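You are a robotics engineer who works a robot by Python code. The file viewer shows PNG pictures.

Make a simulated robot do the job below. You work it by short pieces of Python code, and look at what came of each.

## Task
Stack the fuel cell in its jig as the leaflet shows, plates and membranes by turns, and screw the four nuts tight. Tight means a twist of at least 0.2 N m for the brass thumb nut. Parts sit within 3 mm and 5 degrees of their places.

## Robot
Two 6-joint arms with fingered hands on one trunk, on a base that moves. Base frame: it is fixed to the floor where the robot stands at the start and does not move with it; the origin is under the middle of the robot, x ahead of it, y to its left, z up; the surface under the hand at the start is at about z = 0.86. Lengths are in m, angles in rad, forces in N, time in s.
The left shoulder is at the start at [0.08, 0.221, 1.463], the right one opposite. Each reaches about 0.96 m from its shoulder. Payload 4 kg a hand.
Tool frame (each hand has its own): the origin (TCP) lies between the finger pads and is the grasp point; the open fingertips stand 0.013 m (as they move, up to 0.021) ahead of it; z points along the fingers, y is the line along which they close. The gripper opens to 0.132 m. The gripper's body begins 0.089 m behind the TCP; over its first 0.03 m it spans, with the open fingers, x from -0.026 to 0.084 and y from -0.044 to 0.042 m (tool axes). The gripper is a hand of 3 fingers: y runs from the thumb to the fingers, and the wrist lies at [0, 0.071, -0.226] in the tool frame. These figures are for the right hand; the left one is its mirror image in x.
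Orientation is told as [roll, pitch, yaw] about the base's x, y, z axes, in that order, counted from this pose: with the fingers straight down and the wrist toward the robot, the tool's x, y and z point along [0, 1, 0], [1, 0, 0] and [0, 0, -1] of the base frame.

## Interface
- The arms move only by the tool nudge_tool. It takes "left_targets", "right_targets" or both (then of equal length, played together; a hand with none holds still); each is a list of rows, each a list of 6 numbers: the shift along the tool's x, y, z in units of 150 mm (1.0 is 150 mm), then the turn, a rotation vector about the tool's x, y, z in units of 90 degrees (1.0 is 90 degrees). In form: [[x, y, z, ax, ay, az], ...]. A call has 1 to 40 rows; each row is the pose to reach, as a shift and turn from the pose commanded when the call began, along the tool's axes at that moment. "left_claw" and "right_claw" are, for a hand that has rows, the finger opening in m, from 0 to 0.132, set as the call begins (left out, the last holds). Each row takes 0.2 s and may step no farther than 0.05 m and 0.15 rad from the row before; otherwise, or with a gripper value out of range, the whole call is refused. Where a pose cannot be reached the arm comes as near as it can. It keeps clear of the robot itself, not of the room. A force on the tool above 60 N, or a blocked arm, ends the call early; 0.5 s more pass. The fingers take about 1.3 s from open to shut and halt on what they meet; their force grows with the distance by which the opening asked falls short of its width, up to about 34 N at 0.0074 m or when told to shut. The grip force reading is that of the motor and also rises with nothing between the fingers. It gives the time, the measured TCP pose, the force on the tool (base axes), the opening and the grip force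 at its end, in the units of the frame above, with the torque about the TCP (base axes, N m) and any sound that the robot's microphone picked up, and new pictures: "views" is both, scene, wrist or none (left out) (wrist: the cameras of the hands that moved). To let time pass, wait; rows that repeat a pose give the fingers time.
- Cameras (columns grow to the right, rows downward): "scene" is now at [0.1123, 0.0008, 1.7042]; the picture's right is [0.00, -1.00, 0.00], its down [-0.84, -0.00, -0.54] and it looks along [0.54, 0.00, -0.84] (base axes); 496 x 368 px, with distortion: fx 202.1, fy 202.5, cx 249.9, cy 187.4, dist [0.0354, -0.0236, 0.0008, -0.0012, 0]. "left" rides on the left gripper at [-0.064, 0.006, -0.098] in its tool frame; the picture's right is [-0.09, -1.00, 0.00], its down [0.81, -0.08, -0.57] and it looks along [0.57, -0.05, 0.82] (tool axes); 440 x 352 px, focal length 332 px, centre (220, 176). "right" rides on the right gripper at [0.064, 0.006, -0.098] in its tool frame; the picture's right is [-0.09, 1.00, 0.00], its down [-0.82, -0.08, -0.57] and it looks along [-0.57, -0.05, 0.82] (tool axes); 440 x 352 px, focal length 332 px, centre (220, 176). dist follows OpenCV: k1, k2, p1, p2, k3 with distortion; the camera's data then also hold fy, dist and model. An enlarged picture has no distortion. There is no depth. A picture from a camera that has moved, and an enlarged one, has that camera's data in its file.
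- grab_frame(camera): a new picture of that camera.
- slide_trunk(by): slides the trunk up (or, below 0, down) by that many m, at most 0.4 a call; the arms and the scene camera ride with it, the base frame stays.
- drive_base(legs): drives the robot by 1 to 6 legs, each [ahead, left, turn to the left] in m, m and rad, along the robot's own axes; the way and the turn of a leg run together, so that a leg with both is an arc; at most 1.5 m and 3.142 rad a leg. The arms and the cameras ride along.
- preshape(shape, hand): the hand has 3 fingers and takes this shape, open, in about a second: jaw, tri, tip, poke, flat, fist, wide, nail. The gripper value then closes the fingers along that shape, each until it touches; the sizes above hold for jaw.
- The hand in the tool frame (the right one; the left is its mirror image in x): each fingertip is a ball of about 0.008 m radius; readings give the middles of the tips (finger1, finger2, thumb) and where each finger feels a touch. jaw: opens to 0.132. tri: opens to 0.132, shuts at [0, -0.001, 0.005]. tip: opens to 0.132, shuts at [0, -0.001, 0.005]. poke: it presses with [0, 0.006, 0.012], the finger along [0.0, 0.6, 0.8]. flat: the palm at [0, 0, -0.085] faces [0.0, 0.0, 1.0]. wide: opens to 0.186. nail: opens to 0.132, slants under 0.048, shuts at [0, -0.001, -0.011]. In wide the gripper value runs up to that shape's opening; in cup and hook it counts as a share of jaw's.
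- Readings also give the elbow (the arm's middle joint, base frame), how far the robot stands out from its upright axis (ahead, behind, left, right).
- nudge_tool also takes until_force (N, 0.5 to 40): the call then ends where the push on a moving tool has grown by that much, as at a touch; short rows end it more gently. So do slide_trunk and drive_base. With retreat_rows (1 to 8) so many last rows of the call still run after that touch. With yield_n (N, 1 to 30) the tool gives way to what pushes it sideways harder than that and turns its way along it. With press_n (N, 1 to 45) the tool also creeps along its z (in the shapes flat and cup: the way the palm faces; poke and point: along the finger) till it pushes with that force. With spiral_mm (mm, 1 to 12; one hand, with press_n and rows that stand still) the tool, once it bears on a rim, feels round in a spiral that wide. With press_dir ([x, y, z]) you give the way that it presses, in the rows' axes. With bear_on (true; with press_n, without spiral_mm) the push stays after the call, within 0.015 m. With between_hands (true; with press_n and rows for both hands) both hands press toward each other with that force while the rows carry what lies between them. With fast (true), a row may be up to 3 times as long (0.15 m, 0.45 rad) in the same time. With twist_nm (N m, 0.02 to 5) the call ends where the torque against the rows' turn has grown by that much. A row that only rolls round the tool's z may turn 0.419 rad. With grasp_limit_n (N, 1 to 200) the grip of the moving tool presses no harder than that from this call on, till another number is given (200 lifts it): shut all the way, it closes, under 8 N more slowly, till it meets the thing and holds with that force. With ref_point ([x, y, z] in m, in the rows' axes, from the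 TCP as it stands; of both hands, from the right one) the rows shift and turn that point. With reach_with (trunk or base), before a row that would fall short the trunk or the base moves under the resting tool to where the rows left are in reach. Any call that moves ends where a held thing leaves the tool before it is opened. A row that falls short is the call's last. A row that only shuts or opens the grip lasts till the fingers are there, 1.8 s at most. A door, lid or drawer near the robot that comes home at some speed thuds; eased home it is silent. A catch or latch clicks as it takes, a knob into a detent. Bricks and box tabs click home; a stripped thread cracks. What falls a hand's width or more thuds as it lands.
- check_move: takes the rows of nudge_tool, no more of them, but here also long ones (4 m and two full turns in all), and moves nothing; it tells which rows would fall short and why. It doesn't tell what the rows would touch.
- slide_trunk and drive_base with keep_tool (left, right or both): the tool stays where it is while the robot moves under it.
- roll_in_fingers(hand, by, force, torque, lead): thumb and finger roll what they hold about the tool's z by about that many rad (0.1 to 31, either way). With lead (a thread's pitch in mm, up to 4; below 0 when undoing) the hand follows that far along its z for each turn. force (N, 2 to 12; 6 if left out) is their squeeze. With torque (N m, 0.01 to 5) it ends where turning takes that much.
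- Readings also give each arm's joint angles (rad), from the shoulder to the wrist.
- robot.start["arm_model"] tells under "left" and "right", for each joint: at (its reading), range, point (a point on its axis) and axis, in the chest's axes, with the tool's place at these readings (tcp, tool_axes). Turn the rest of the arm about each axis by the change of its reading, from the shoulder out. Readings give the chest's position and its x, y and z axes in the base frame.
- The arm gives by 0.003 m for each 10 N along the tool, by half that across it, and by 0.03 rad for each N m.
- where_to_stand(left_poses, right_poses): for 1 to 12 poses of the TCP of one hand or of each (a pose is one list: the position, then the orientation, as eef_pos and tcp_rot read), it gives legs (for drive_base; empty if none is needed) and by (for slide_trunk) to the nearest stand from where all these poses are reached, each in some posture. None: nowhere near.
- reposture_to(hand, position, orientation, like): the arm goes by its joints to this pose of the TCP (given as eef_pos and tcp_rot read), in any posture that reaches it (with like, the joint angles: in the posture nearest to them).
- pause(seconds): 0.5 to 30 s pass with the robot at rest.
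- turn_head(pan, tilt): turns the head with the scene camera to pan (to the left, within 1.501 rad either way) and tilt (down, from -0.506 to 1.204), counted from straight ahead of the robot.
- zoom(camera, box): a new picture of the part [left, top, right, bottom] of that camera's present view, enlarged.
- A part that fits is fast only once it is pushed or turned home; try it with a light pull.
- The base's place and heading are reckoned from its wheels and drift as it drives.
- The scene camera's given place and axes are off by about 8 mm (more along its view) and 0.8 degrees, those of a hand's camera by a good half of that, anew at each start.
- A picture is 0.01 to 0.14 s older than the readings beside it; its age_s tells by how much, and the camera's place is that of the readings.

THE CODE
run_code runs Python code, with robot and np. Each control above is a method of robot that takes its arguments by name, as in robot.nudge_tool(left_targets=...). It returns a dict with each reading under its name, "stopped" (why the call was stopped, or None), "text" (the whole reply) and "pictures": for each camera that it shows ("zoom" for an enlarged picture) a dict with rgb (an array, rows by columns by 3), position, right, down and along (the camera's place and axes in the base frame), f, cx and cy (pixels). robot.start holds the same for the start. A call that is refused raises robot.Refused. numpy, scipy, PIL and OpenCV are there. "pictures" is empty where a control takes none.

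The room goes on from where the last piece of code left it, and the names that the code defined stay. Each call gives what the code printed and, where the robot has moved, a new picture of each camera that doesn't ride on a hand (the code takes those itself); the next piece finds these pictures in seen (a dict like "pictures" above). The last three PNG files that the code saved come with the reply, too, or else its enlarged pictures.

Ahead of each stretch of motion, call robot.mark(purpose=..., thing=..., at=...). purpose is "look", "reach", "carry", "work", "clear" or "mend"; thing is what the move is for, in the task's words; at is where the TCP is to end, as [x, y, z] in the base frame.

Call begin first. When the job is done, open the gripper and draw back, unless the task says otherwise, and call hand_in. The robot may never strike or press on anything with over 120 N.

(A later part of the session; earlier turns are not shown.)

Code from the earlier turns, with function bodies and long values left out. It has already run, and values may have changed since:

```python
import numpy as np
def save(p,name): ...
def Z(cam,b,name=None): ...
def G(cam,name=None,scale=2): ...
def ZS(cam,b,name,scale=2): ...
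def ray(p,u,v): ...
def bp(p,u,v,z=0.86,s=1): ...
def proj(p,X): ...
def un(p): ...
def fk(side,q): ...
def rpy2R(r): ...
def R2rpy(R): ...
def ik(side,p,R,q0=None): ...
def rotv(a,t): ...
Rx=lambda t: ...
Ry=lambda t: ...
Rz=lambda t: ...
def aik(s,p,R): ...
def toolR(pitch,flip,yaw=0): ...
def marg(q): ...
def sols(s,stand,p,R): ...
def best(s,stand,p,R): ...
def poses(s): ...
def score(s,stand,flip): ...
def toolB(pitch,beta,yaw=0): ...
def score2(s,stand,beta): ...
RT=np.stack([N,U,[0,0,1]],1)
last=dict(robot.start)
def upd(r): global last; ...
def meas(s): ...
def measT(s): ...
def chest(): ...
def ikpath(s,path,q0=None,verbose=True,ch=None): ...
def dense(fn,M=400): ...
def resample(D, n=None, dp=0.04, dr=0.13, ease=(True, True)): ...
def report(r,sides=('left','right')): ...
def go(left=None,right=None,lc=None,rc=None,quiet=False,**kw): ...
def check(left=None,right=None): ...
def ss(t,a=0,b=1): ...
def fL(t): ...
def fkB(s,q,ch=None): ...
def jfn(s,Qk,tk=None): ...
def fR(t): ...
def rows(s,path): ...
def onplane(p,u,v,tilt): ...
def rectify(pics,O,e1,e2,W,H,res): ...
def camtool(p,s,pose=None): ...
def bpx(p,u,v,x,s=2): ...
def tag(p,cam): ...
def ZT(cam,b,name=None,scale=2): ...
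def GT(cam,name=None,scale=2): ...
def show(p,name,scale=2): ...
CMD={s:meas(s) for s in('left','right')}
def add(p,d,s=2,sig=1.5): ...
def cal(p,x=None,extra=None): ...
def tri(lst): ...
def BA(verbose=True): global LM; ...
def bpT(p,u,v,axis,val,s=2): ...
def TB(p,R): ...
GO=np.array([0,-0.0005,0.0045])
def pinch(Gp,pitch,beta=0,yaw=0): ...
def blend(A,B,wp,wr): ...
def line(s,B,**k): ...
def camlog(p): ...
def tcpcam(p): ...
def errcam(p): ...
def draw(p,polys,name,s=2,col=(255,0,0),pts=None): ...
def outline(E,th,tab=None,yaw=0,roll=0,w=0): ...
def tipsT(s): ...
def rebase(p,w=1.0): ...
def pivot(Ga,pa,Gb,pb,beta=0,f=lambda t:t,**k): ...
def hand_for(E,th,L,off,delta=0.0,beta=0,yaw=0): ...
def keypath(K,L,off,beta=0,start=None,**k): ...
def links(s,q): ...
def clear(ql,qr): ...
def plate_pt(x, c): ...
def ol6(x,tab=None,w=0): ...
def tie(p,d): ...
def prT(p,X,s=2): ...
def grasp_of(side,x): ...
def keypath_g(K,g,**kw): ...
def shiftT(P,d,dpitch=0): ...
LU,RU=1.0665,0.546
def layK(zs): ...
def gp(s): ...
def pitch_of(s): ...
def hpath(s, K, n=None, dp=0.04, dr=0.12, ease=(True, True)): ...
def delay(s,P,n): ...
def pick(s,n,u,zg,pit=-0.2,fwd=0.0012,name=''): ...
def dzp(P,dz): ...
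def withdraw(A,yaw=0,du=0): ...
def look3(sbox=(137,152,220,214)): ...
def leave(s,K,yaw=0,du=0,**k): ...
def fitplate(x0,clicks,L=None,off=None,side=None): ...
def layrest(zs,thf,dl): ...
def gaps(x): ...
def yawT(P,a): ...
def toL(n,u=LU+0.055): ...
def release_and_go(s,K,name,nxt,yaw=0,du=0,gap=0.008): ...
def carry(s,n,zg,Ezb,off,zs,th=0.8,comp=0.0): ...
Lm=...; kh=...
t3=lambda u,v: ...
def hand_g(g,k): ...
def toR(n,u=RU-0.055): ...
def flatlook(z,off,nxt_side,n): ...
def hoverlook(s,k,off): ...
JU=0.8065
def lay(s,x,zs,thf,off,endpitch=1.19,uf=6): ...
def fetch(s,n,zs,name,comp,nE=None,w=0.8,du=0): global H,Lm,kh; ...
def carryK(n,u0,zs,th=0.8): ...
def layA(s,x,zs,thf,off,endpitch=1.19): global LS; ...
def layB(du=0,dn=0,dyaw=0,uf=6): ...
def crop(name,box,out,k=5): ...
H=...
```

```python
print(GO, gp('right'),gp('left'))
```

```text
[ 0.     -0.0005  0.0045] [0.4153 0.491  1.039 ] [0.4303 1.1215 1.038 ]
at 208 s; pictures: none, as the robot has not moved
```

```python
def pick(s,n,u,zg,pit=-0.2,fwd=0.0012,name='',beta=0):
    B=pinch([n-fwd,u,zg],pit,beta);A=CMD[s]
    robot.mark(purpose='reach',thing=name,at=list(B[0]))
    def fn(t):
        p,R=blend(A,B,t,t);d=B[0]-A[0];w=min(1,t/0.45)
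        return (np.r_[A[0][:2]+d[:2]*w,p[2]],R)
    r=go(**{s:resample(dense(fn,100),dp=0.01)},until_force=3)
    if r['stopped']: return False
    p=GT(s);camlog(p);errcam(p)
    robot.mark(purpose='carry',thing=name,at=list(RT@np.array([0.305,JU+u-(LU if s=='left' else RU),0.935])))
    r=go(**{s:[pinch([n,u,zg],pit,beta)],('lc' if s=='left' else 'rc'):0.0})
    print(last[s+'_fingertips'])
    return True
def fetch(s,n,zs,name,comp,nE=None,w=0.8,du=0,th=0.8):
    global H,kh,Lm
    off=0.055 if s=='left' else -0.055;u0=LU if s=='left' else RU;Ezb=0.867 if s=='left' else 0.868
    rebase(H[s[0]],w)
    if not pick(s,n,u0+off+du,Ezb+0.1425,pit=-0.17,fwd=0.0008,name=name): return
    P,kh,Lm=carry(s,nE or n,Ezb+0.1425,Ezb,off+du,zs,th=th,comp=comp)
    Q=ikpath(s,P);o='right' if s=='left' else 'left'
    print('arm clearance',min(clear(*((q,last[o+'_joint angles']) if s=='left' else (last[o+'_joint angles'],q))) for q in Q));r=check(**{s:P})
    if 'short' in r['text']: return
    r=go(**{s:P});print(last[s+'_fingertips'],last[s+'_moment'])
    H=hoverlook(s,kh,off)
fetch('right',0.4187,0.9177,'membrane 5',-0.012,nE=0.417,w=1.0,th=0.74)
```

```text
right T [0.416  0.4922 1.0152] err mm [-0.7  1.2  0.3] rot [ 0.001 -0.002 -0.001] gap 0.0074 grip 0.1 F [1.  0.6 1.1] q [-0.45  0.38  0.    1.76 -0.35 -1.34 -2.75]
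clock: 209.8 | right joints allow a turn about the tool's z of: [1.396, -0.175]
right cam-derived err mm [-1.9  1.3  0.2] [-0.0007 -0.0008 -0.0012]
right T [0.4157 0.4924 1.014 ] err mm [-1.8  1.4 -0.9] rot [ 0.     0.002 -0.002] gap 0.0 grip 34.1 F [-0.5 -0.4 -1.1] q [-0.45  0.38  0.    1.76 -0.35 -1.34 -2.75]
clock: 210.8 | right_touch: [[0.0121, 0.0021, 0.0047], [-0.0123, 0.0021, 0.005], [-0.0002, -0.0003, 0.0017]] | right joints allow a turn about the tool's z of: [1.396, -0.175]
[[0.0119, 0.0067, 0.0042], [-0.0116, 0.007, 0.0038], [0.0012, -0.0055, 0.0026]]
right rows 17 min margins [0.77 1.43 9.   0.49 1.6  0.45 0.2 ] max step [0.1  0.05 0.   0.13 0.13 0.08 0.1 ] end [-1.1   0.43  0.    1.5  -1.27 -1.18 -2.01]
arm clearance 0.1408441133212145
every row is in reach
right fingertips at the last pose, as now bent (base frame): [[0.766, 0.231, 1.044], [0.784, 0.246, 1.044], [0.781, 0.231, 1.053]]
right T [0.3055 0.7497 1.0513] err mm [-2.  -1.7  0.4] rot [ 0.     0.005 -0.004] gap 0.0004 grip 34.1 F [ 1.  -0.3  0.1] q [-1.11  0.43  0.    1.52 -1.26 -1.2  -2.02]
clock: 214.7 | right_touch: [[0.0114, 0.0024, 0.0043], [-0.0119, 0.0017, 0.0034], [-0.0004, 0.0012, 0.0034]] | right joints allow a turn about the tool's z of: [1.396, -0.698]
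[[0.0119, 0.0067, 0.0042], [-0.0116, 0.007, 0.0038], [0.0008, -0.0052, 0.0022]] [0.01, 0.0, 0.01]
left cam-derived err mm [-2.  -1.3  0.9] [ 0.001  -0.0019  0.0017]
right cam-derived err mm [-1.2 -0.3 -0.2] [-0.0001  0.0036 -0.0034]
scene {'rBL': (300, 272), 'rBR': (793, 273), 'rFL': (236, 482), 'rFR': (758, 485), 'pB': (494, 233), 'pF': (569, 558)}
own {'rBL': (416, 397), 'rBR': (351, -12), 'rFL': (572, 478), 'rFR': (585, -7), 'pB': (374, 265), 'pF': (665, 226)}
other {'rBL': (681, 448), 'rBR': (656, 907), 'rFL': (146, 506), 'rFR': (252, 967), 'pB': (785, 587), 'pF': (100, 814)}
at 215 s; pictures: scene, z0.png, z1.png, z2.png
```

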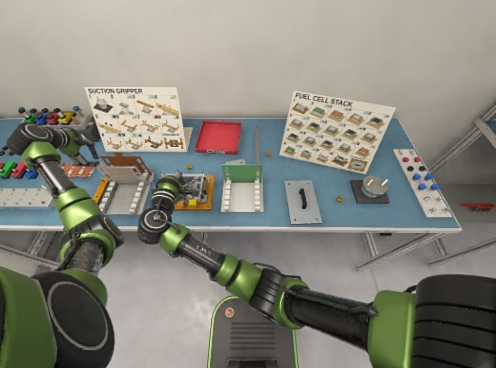

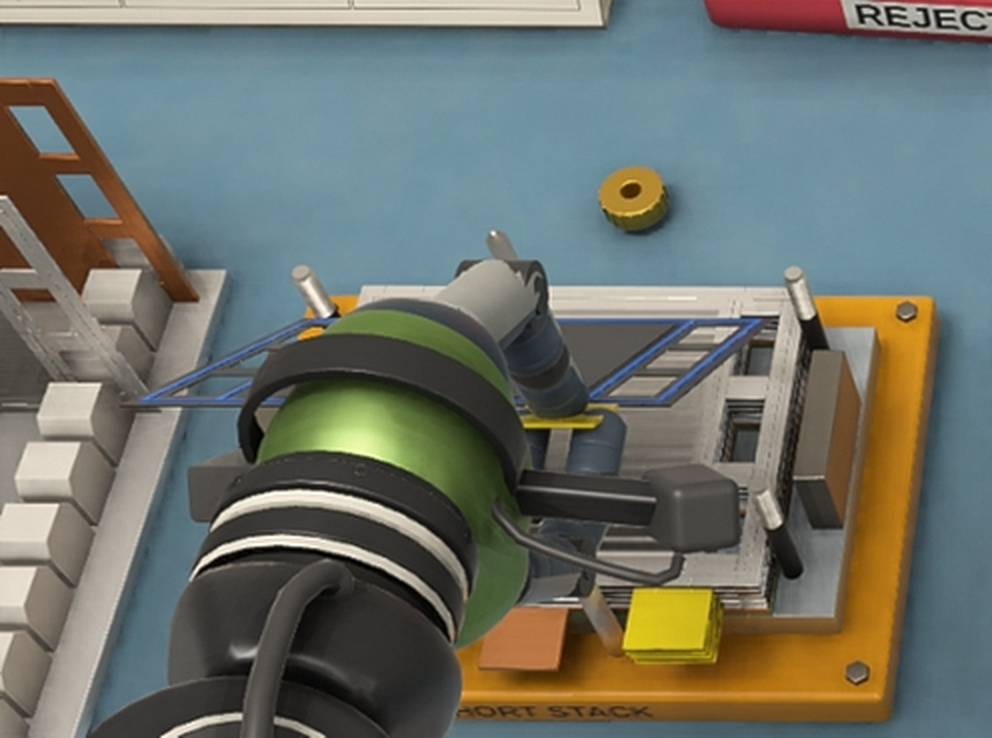

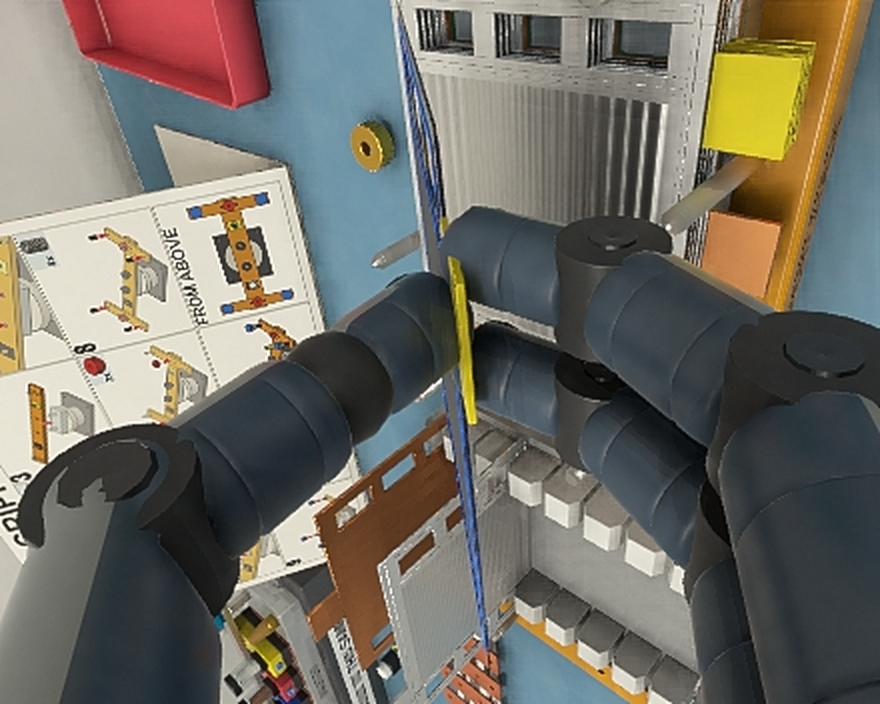

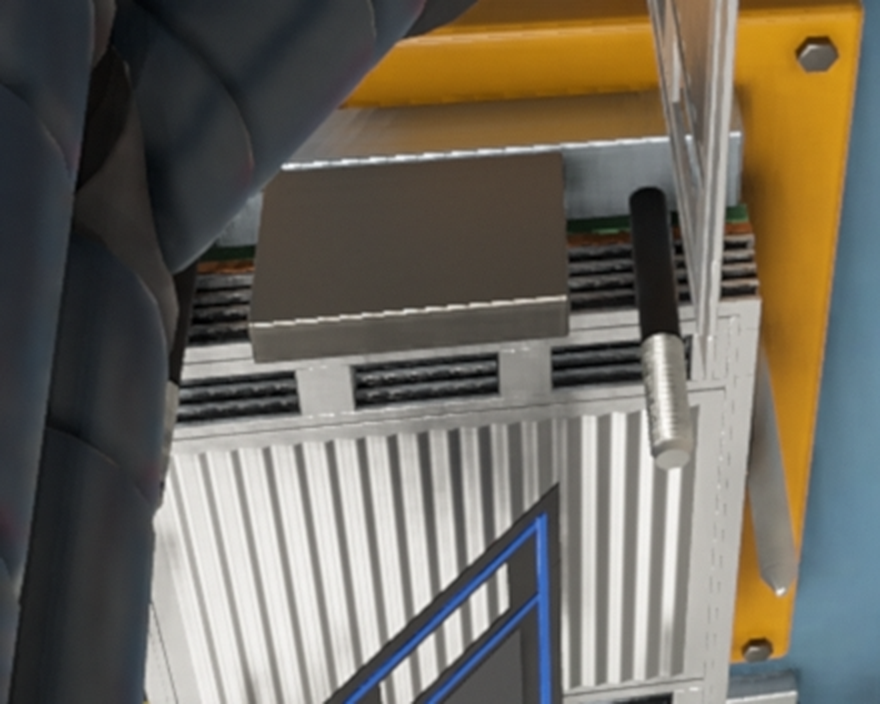

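```python
crop('z0.png',(500,250,820,450),'c0.png',3);crop('z0.png',(100,250,380,430),'c1.png',3);crop('z1.png',(340,0,540,704),'c2.png',2)
```

```text
at 215 s; pictures: c0.png, c1.png, c2.png
```

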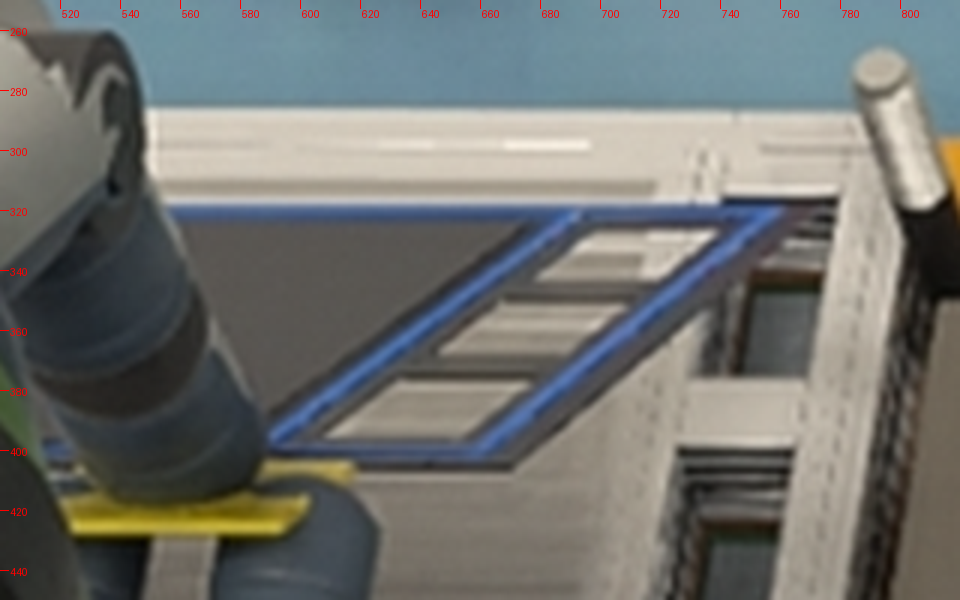

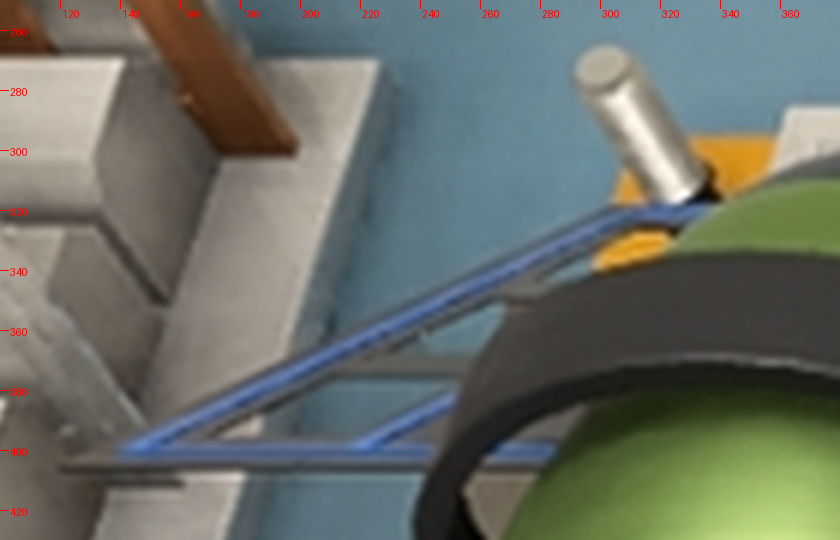

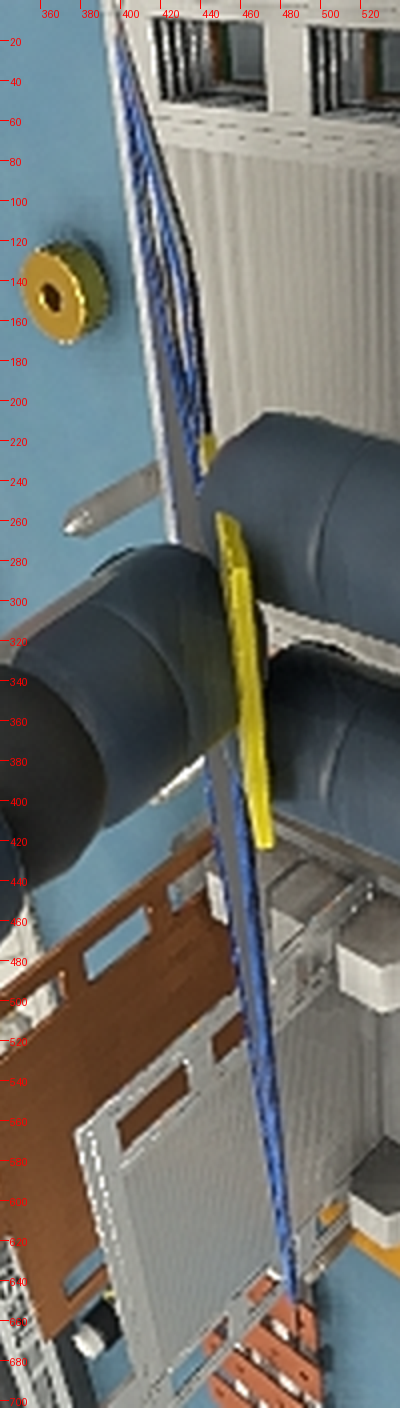

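```python
tie(H['s'],dict(rBR=(794,273),rBL=(301,272),pB=(494,233)))
tie(H['o'],dict(rBL=(672,459),pB=(779,594)))
tie(H['r'],dict(pB=(373,264),pF=(665,227)))
cl=[(H['s'],(0,-.085,0),(777,317)),(H['s'],(0,.085,0),(304,317)),(H['s'],(0,-.085,.13),(670,405)),(H['s'],(0,.085,.13),(119,406)),(H['s'],(0,-.069,.154),(594,426)),(H['o'],(0,.085,0),(557,484)),(H['r'],(0,-.041,.154),(472,423)),(H['r'],(0,-.069,.154),(460,285))]
x=fitplate([0.41,JU,0.95,0.8,0,0],cl,Lm,-0.055,'right');print(pitch_of('right'))
```

```text
scene landmark offsets [[0.5, 0.1], [0.9, -0.1], [0.4, -0.0]]
left landmark offsets [[-8.5, 11.4], [-6.3, 7.1]]
right landmark offsets [[-1.1, -1.5], [0.0, 0.6]]
fit E [0.4137 0.8055 0.9522] th,yaw,roll [ 0.8354  0.0012 -0.0094] res [-1.3  0.7  0.   1.5  0.2  1.4  0.1  1.  -1.1  0.2  1.3  0.4  0.3  0.4 -1.8 -0.9]
 side offsets mm: rear edge -1.0, front edge -0.3
 grip [ 0.0016 -0.0547  0.1402] rel rot (plate axes) [ 0.018  0.095 -0.008]
-0.74
at 215 s; pictures: none, as the robot has not moved
```

```python
H=layA('right',x,0.9177,1.39,-0.055)
```

```text
right rows 16 min margins [0.72 1.54 9.   0.87 0.85 0.75 1.01] max step [0.02 0.01 0.   0.07 0.08 0.04 0.08] end [-1.15  0.42  0.    0.9  -2.01 -1.26 -1.17]
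every row is in reach
right fingertips at the last pose, as now bent (base frame): [[0.771, 0.226, 0.938], [0.789, 0.241, 0.939], [0.782, 0.231, 0.95]]
right T [0.3248 0.7529 0.9873] err mm [-0.   1.2 -0. ] rot [0.001 0.001 0.   ] gap 0.0004 grip 34.2 F [-0.4  0.2  0. ] q [-1.12  0.39  0.    1.26 -1.63 -1.11 -1.59]
clock: 216.8 | right_touch: [[0.0108, 0.0015, 0.0043], [-0.0119, 0.0016, 0.0038], [-0.0007, 0.0018, 0.003]] | right joints allow a turn about the tool's z of: [5.061, -0.873]
left cam-derived err mm [-1.9 -1.   0.8] [ 0.0009 -0.0022  0.002 ]
right cam-derived err mm [-0.5  0.3  0.4] [-0.0002 -0.002  -0.0023]
[(805.5, 267.4), (358.8, 265.3), (213.6, 433.0), (591.2, 435.1), (569.9, 471.5), (656.2, 472.0), (675.3, 435.6), (723.4, 435.8), (805.5, 267.4)]
{'rBL': (300.8, 248.3), 'rBR': (793.4, 249.1), 'rFL': (237.2, 458.1), 'rFR': (757.8, 461.1), 'pB': (494.0, 209.3), 'pF': (569.5, 533.5)}
at 217 s; pictures: scene, z0.png, z1.png, z2.png
```

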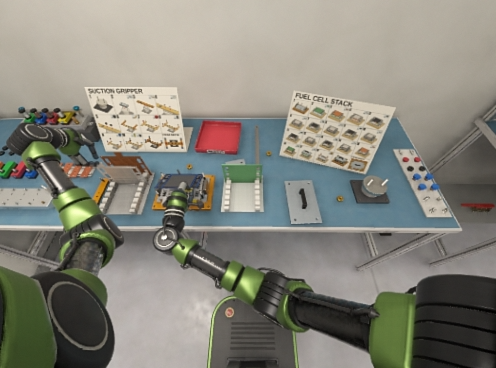

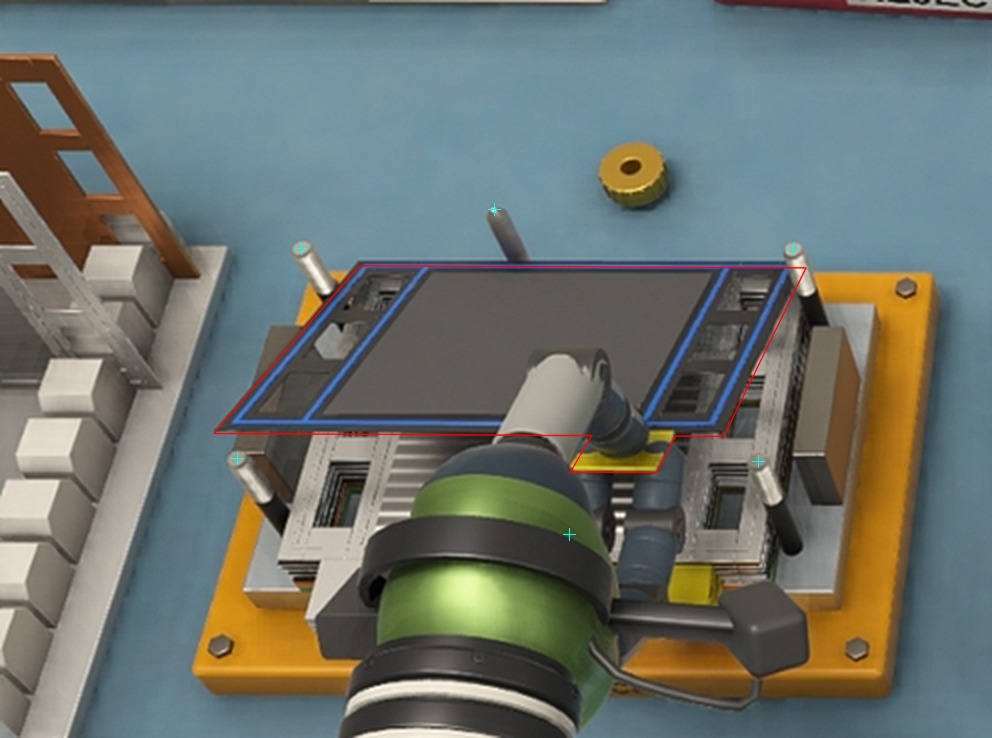

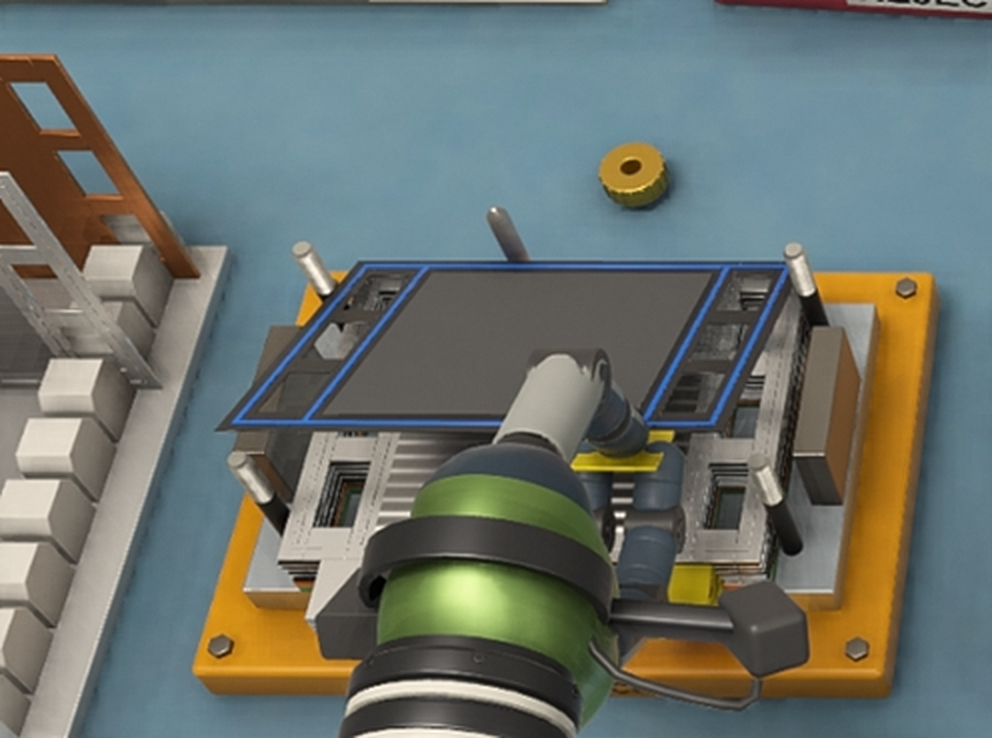

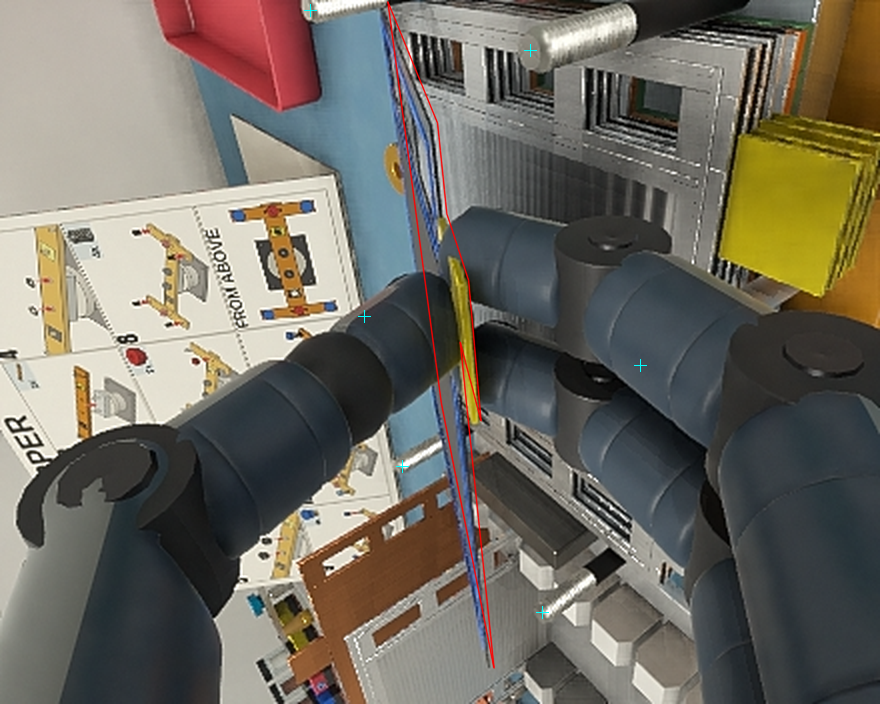

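```python
H=layB(0.0,-0.0008)
```

```text
right T [0.3087 0.7518 0.9463] err mm [-1.2  0.2  0.6] rot [-0.     0.003 -0.003] gap 0.0004 grip 34.0 F [ 0.4 -0.8  0.7] q [-1.16  0.41  0.    0.93 -1.99 -1.26 -1.2 ]
clock: 219.2 | right_touch: [[0.0106, 0.0025, 0.0022], [-0.0107, 0.0021, 0.0029], [0.0001, -0.0002, 0.0022]] | right joints allow a turn about the tool's z of: [4.712, -1.047]
[[0.0119, 0.0067, 0.0042], [-0.0116, 0.007, 0.0038], [0.0008, -0.0052, 0.0022]] [-0.06, -0.01, 0.01]
left cam-derived err mm [-1.9 -0.9  0.9] [ 0.0008 -0.0023  0.002 ]
right cam-derived err mm [-1.9  0.9  1.8] [-0.0016  0.0038 -0.0021]
at 219 s; pictures: scene, z0.png, z1.png
```

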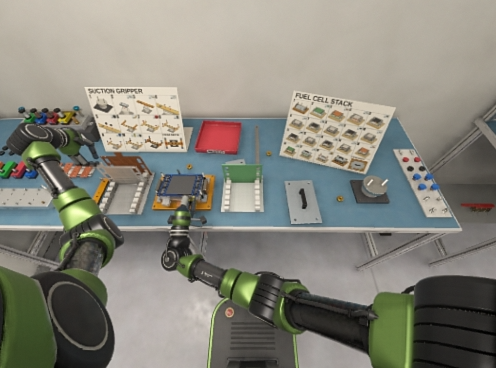

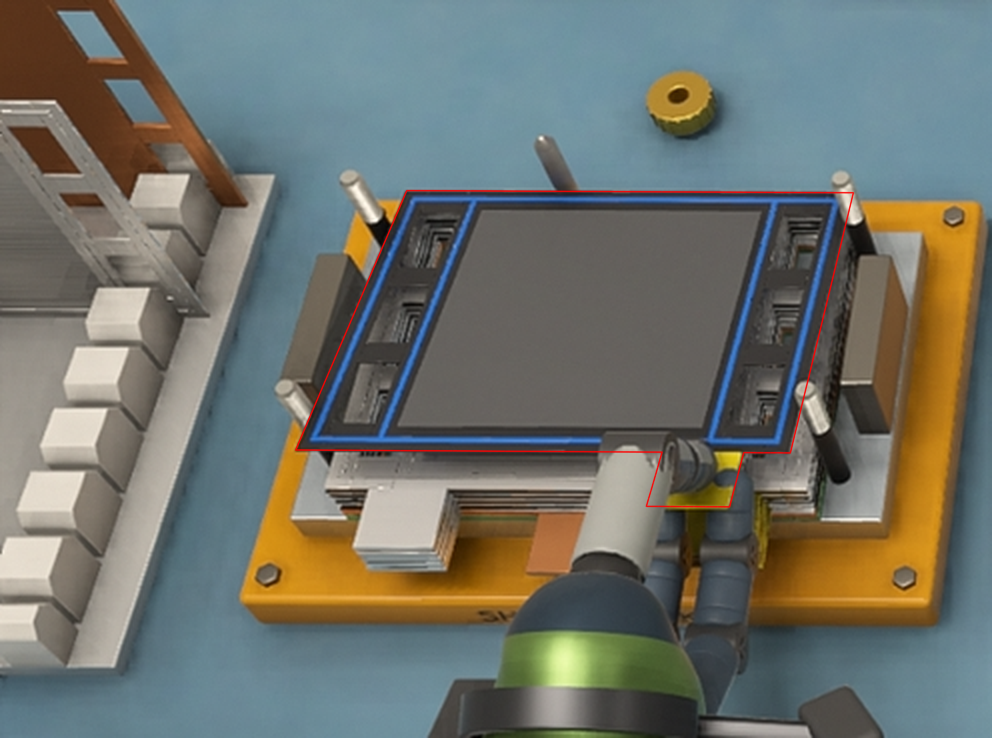

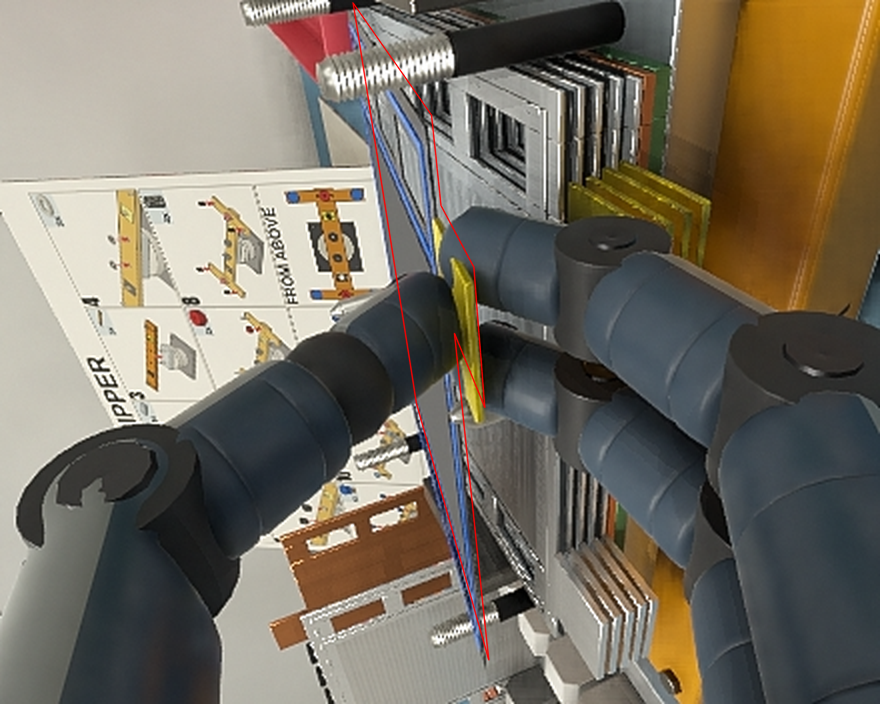

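```python
K=[[0.268,0.70,0.967,-1.08],[0.27,0.62,1.02,-0.78],[0.405,RU-0.02,1.04,-0.33],[0.4416,RU-0.055,1.022,-0.17]]
if release_and_go('right',K,'membrane 5','green insulator'):
    H=flatlook(0.918,-0.055,'left',0.4315)
```

```text
right rows 17 min margins [0.66 1.2  9.   0.57 0.86 0.7  0.24] max step [0.12 0.11 0.   0.23 0.21 0.07 0.22] end [-0.42  0.46  0.    1.67 -0.33 -1.31 -2.77]
every row is in reach
right fingertips at the last pose, as now bent (base frame): [[0.645, -0.034, 1.021], [0.664, -0.019, 1.021], [0.661, -0.035, 1.025]]
right T [0.3087 0.7518 0.9461] err mm [-1.2  0.2  0.4] rot [-0.     0.005 -0.006] gap 0.0075 grip 0.0 F [0.2 0.1 0.4] q [-1.16  0.41  0.    0.94 -1.99 -1.26 -1.2 ]
clock: 220.6 | left_mean force: [0.1, -0.11, -0.02] | right_mean force: [-0.21, 0.17, 0.0] | right joints allow a turn about the tool's z of: [4.712, -1.047]
right T [0.4393 0.4915 1.0259] err mm [-1.   0.5 -0.5] rot [0.004 0.001 0.002] gap 0.0083 grip 0.0 F [ 0.5 -0.4 -0.7] q [-0.43  0.44  0.    1.7  -0.33 -1.33 -2.77]
clock: 224.4 | right joints allow a turn about the tool's z of: [1.396, -0.175]
left cam-derived err mm [-2.  -1.1  0.8] [ 0.0009 -0.0023  0.0021]
right cam-derived err mm [-0.9 -0.2 -0.5] [0.0041 0.001  0.0023]
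at 224 s; pictures: scene, z0.png, z1.png, z2.png
```

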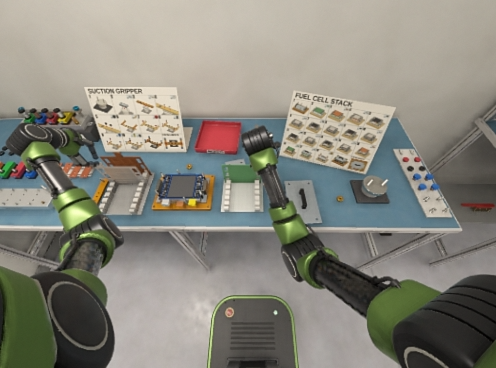

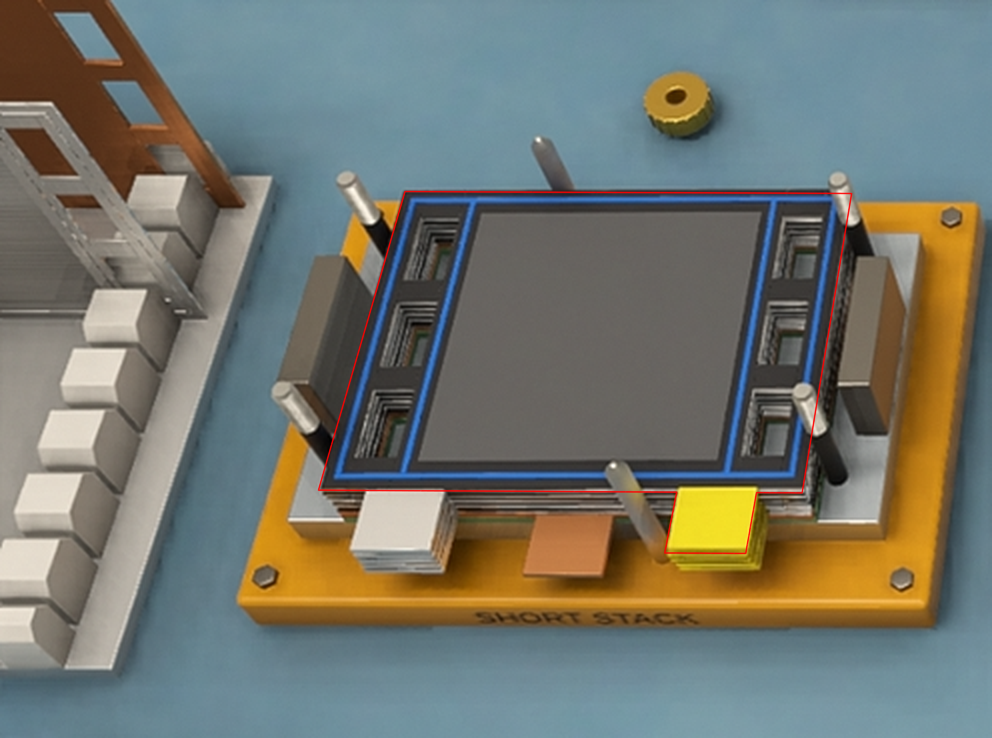

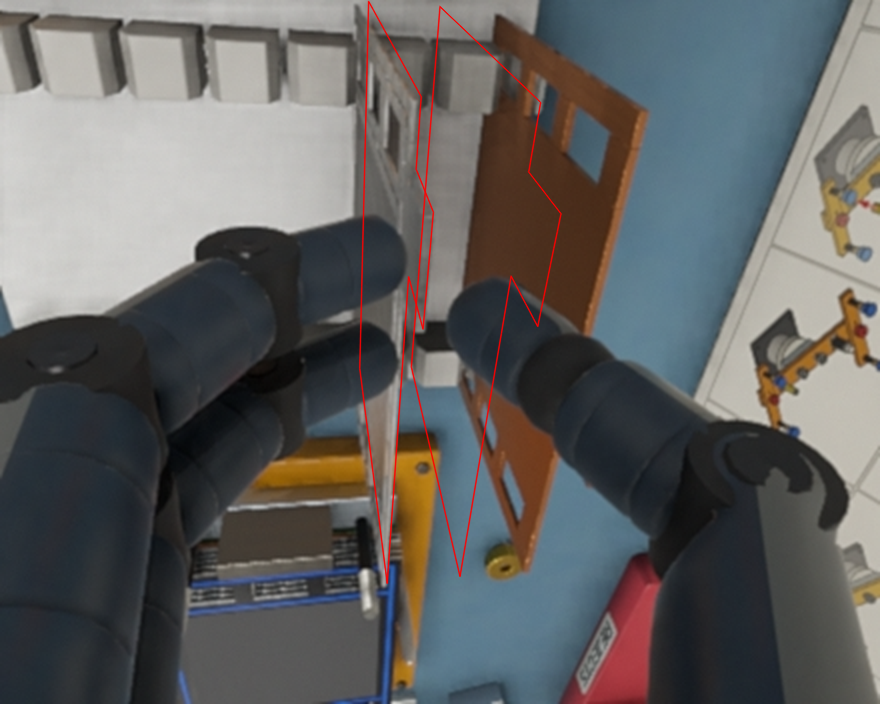

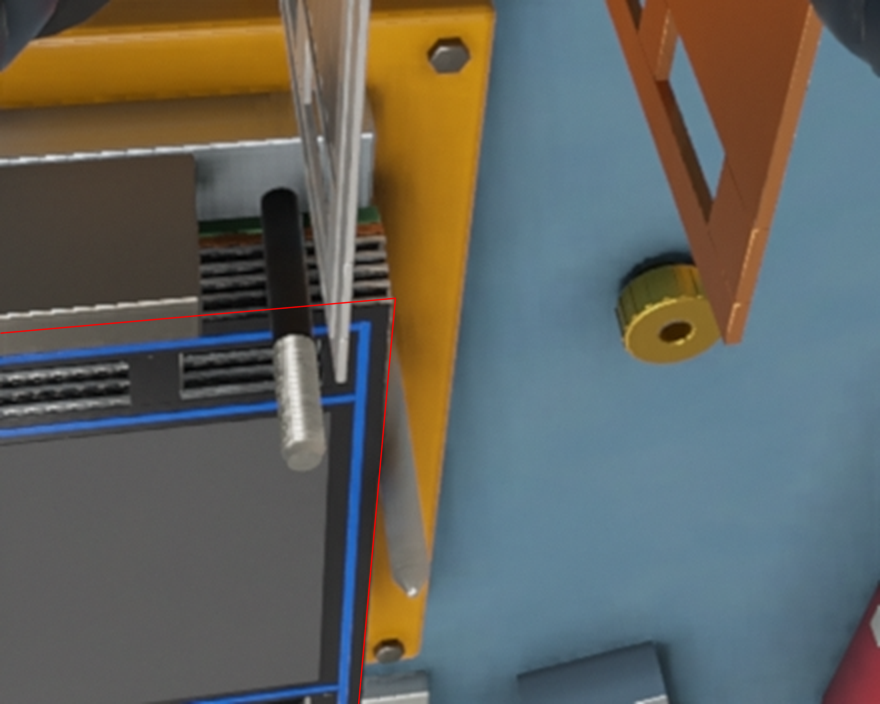

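```python
show(H['l'],'z1.png');crop('z1.png',(350,60,480,360),'c0.png',3)
for uv in [(429,212),(420,330)]: print(bpT(H['l'],*uv,2,1.021))
for uv in [(417,96),(388,584)]: print(bpT(H['l'],*uv,2,0.997))
for uv in [(645,108),(527,570)]: print('cu',bpT(H['l'],*uv,2,0.997))
print(bpT(H['l'],500,16,2,0.867),bpT(H['l'],358,6,2,0.867))
```

```text
[0.4307 1.1354 1.021 ]
[0.4309 1.1071 1.021 ]
[0.4307 1.1515 0.997 ]
[0.432  0.9808 0.997 ]
cu [0.484  1.1512 0.997 ]
cu [0.4847 0.9812 0.997 ]
[0.4826 1.1496 0.867 ] [0.4278 1.1495 0.867 ]
at 224 s; pictures: z1.png, c0.png
```

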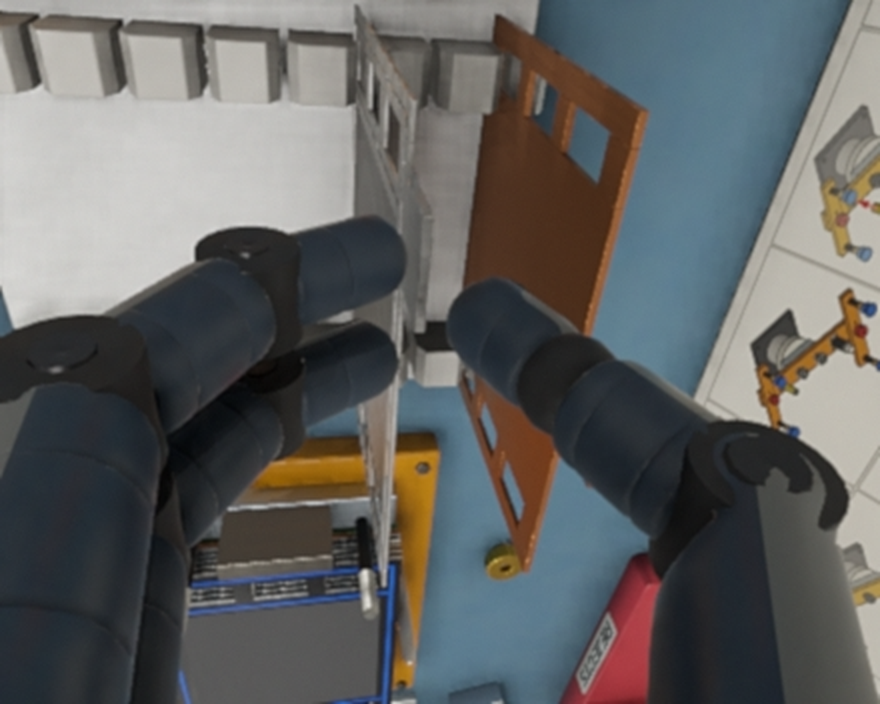

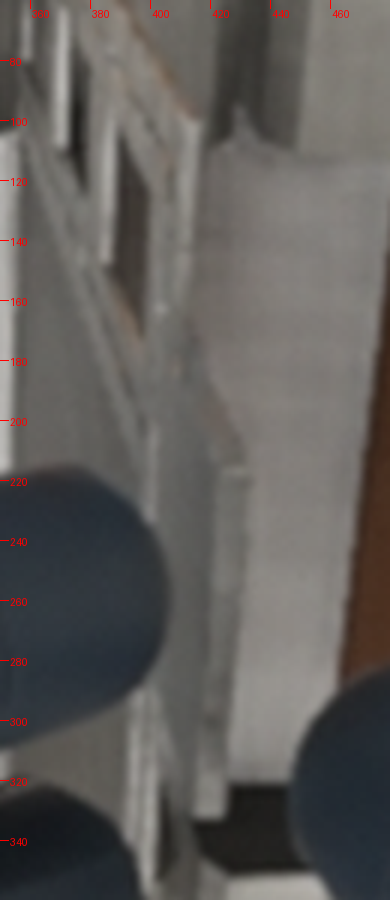

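```python
fetch('left',0.4305,0.9196,'steel plate 6',0.04,nE=0.429)
```

```text
left T [0.4282 1.123  1.0123] err mm [-0.3  1.5 -1.6] rot [ 0.    -0.     0.001] gap 0.0096 grip 0.0 F [-0.3 -0.3 -0.8] q [ 0.72  0.69  0.    1.23  0.57 -1.25  2.42]
clock: 226.1 | left joints allow a turn about the tool's z of: [1.396, -0.524]
left cam-derived err mm [0.6 1.  0.3] [ 0.0008 -0.0004  0.0002]
left T [0.4298 1.123  1.0112] err mm [ 0.5  1.5 -2.7] rot [-0.001  0.003 -0.   ] gap 0.0031 grip 34.4 F [-1.8  0.3 -0.6] q [ 0.72  0.69  0.    1.23  0.56 -1.25  2.42]
clock: 227.3 | left_touch: [[-0.012, 0.0008, 0.0052], [0.0122, 0.002, 0.0047], [0.0003, -0.0021, 0.001]] | left joints allow a turn about the tool's z of: [1.396, -0.524]
[[-0.0122, 0.005, 0.004], [0.012, 0.0067, 0.0036], [0.0002, -0.0067, 0.0017]]
left rows 17 min margins [1.06 0.92 9.   0.24 1.93 0.55 0.44] max step [0.07 0.11 0.   0.15 0.08 0.12 0.07] end [ 0.57 -0.24  0.    2.27  0.93 -0.79  2.36]
arm clearance 0.396810635137063
every row is in reach
left fingertips at the last pose, as now bent (base frame): [[0.872, 0.314, 1.038], [0.853, 0.299, 1.039], [0.867, 0.3, 1.05]]
left T [0.308  0.8631 1.0449] err mm [ 1.8  1.4 -1.8] rot [-0.004  0.006  0.004] gap 0.003 grip 33.8 F [-0.3 -0.7 -1.2] q [ 0.58 -0.24  0.    2.27  0.93 -0.8   2.37]
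clock: 231.2 | left_touch: [[-0.0111, 0.001, 0.0034], [0.0119, 0.0025, 0.0039], [-0.0001, 0.0006, 0.002]] | left joints allow a turn about the tool's z of: [1.745, -0.349]
[[-0.0122, 0.005, 0.004], [0.0127, 0.0074, 0.0045], [0.0, -0.0061, 0.0017]] [0.01, 0.05, -0.02]
left cam-derived err mm [ 2.6 -0.3 -2.5] [-0.0022  0.0061  0.0038]
right cam-derived err mm [-1.4  0.5 -0.6] [ 0.0037 -0.0011  0.002 ]
scene {'rBL': (392, 273), 'rBR': (885, 273), 'rFL': (328, 483), 'rFR': (849, 485), 'pB': (585, 234), 'pF': (661, 558)}
own {'rBL': (505, -9), 'rBR': (452, 393), 'rFL': (281, 12), 'rFR': (304, 483), 'pB': (505, 152), 'pF': (226, 385)}
other {'rBL': (201, 999), 'rBR': (191, 562), 'rFL': (628, 1065), 'rFR': (777, 624), 'pB': (84, 817), 'pF': (856, 784)}
at 231 s; pictures: scene, z0.png, z1.png, z2.png
```

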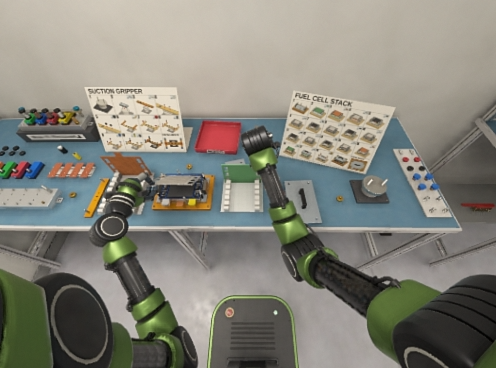

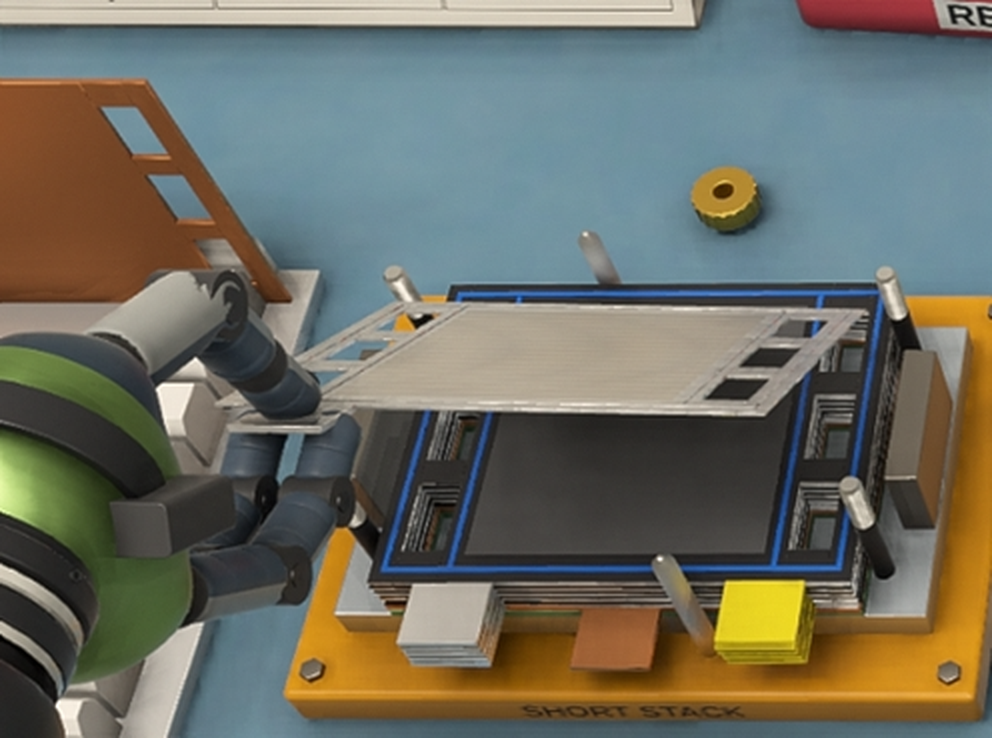

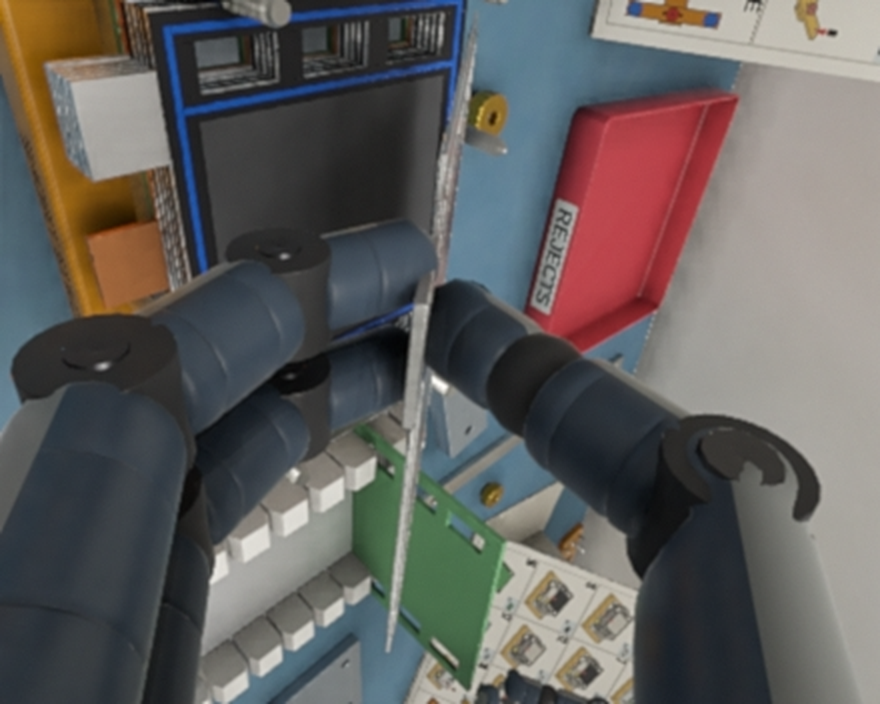

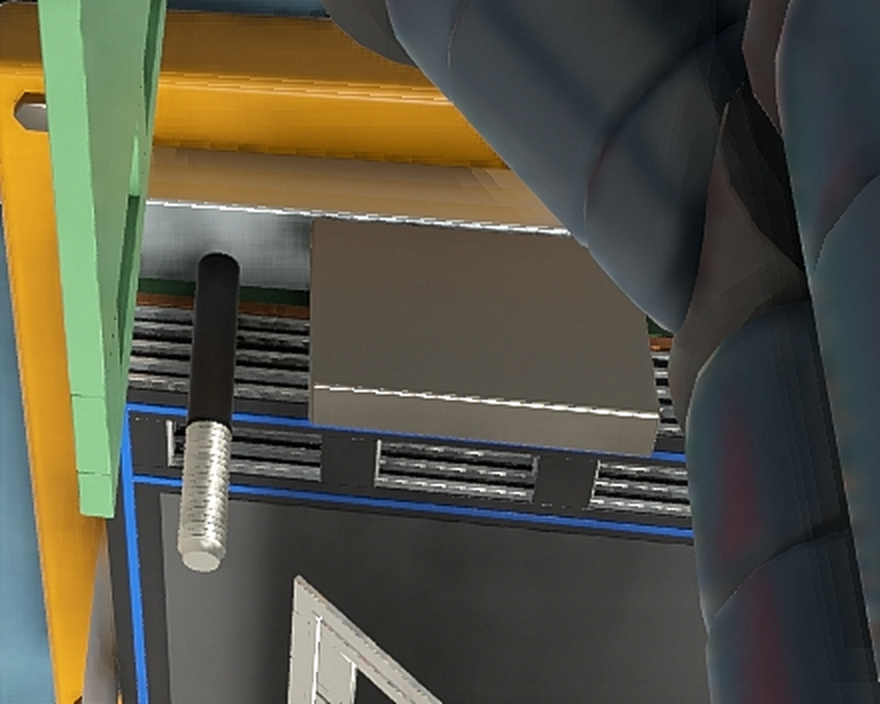

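```python
crop('z0.png',(720,250,920,520),'c0.png',4);crop('z0.png',(200,250,440,450),'c1.png',4)
```

```text
at 231 s; pictures: c0.png, c1.png
```

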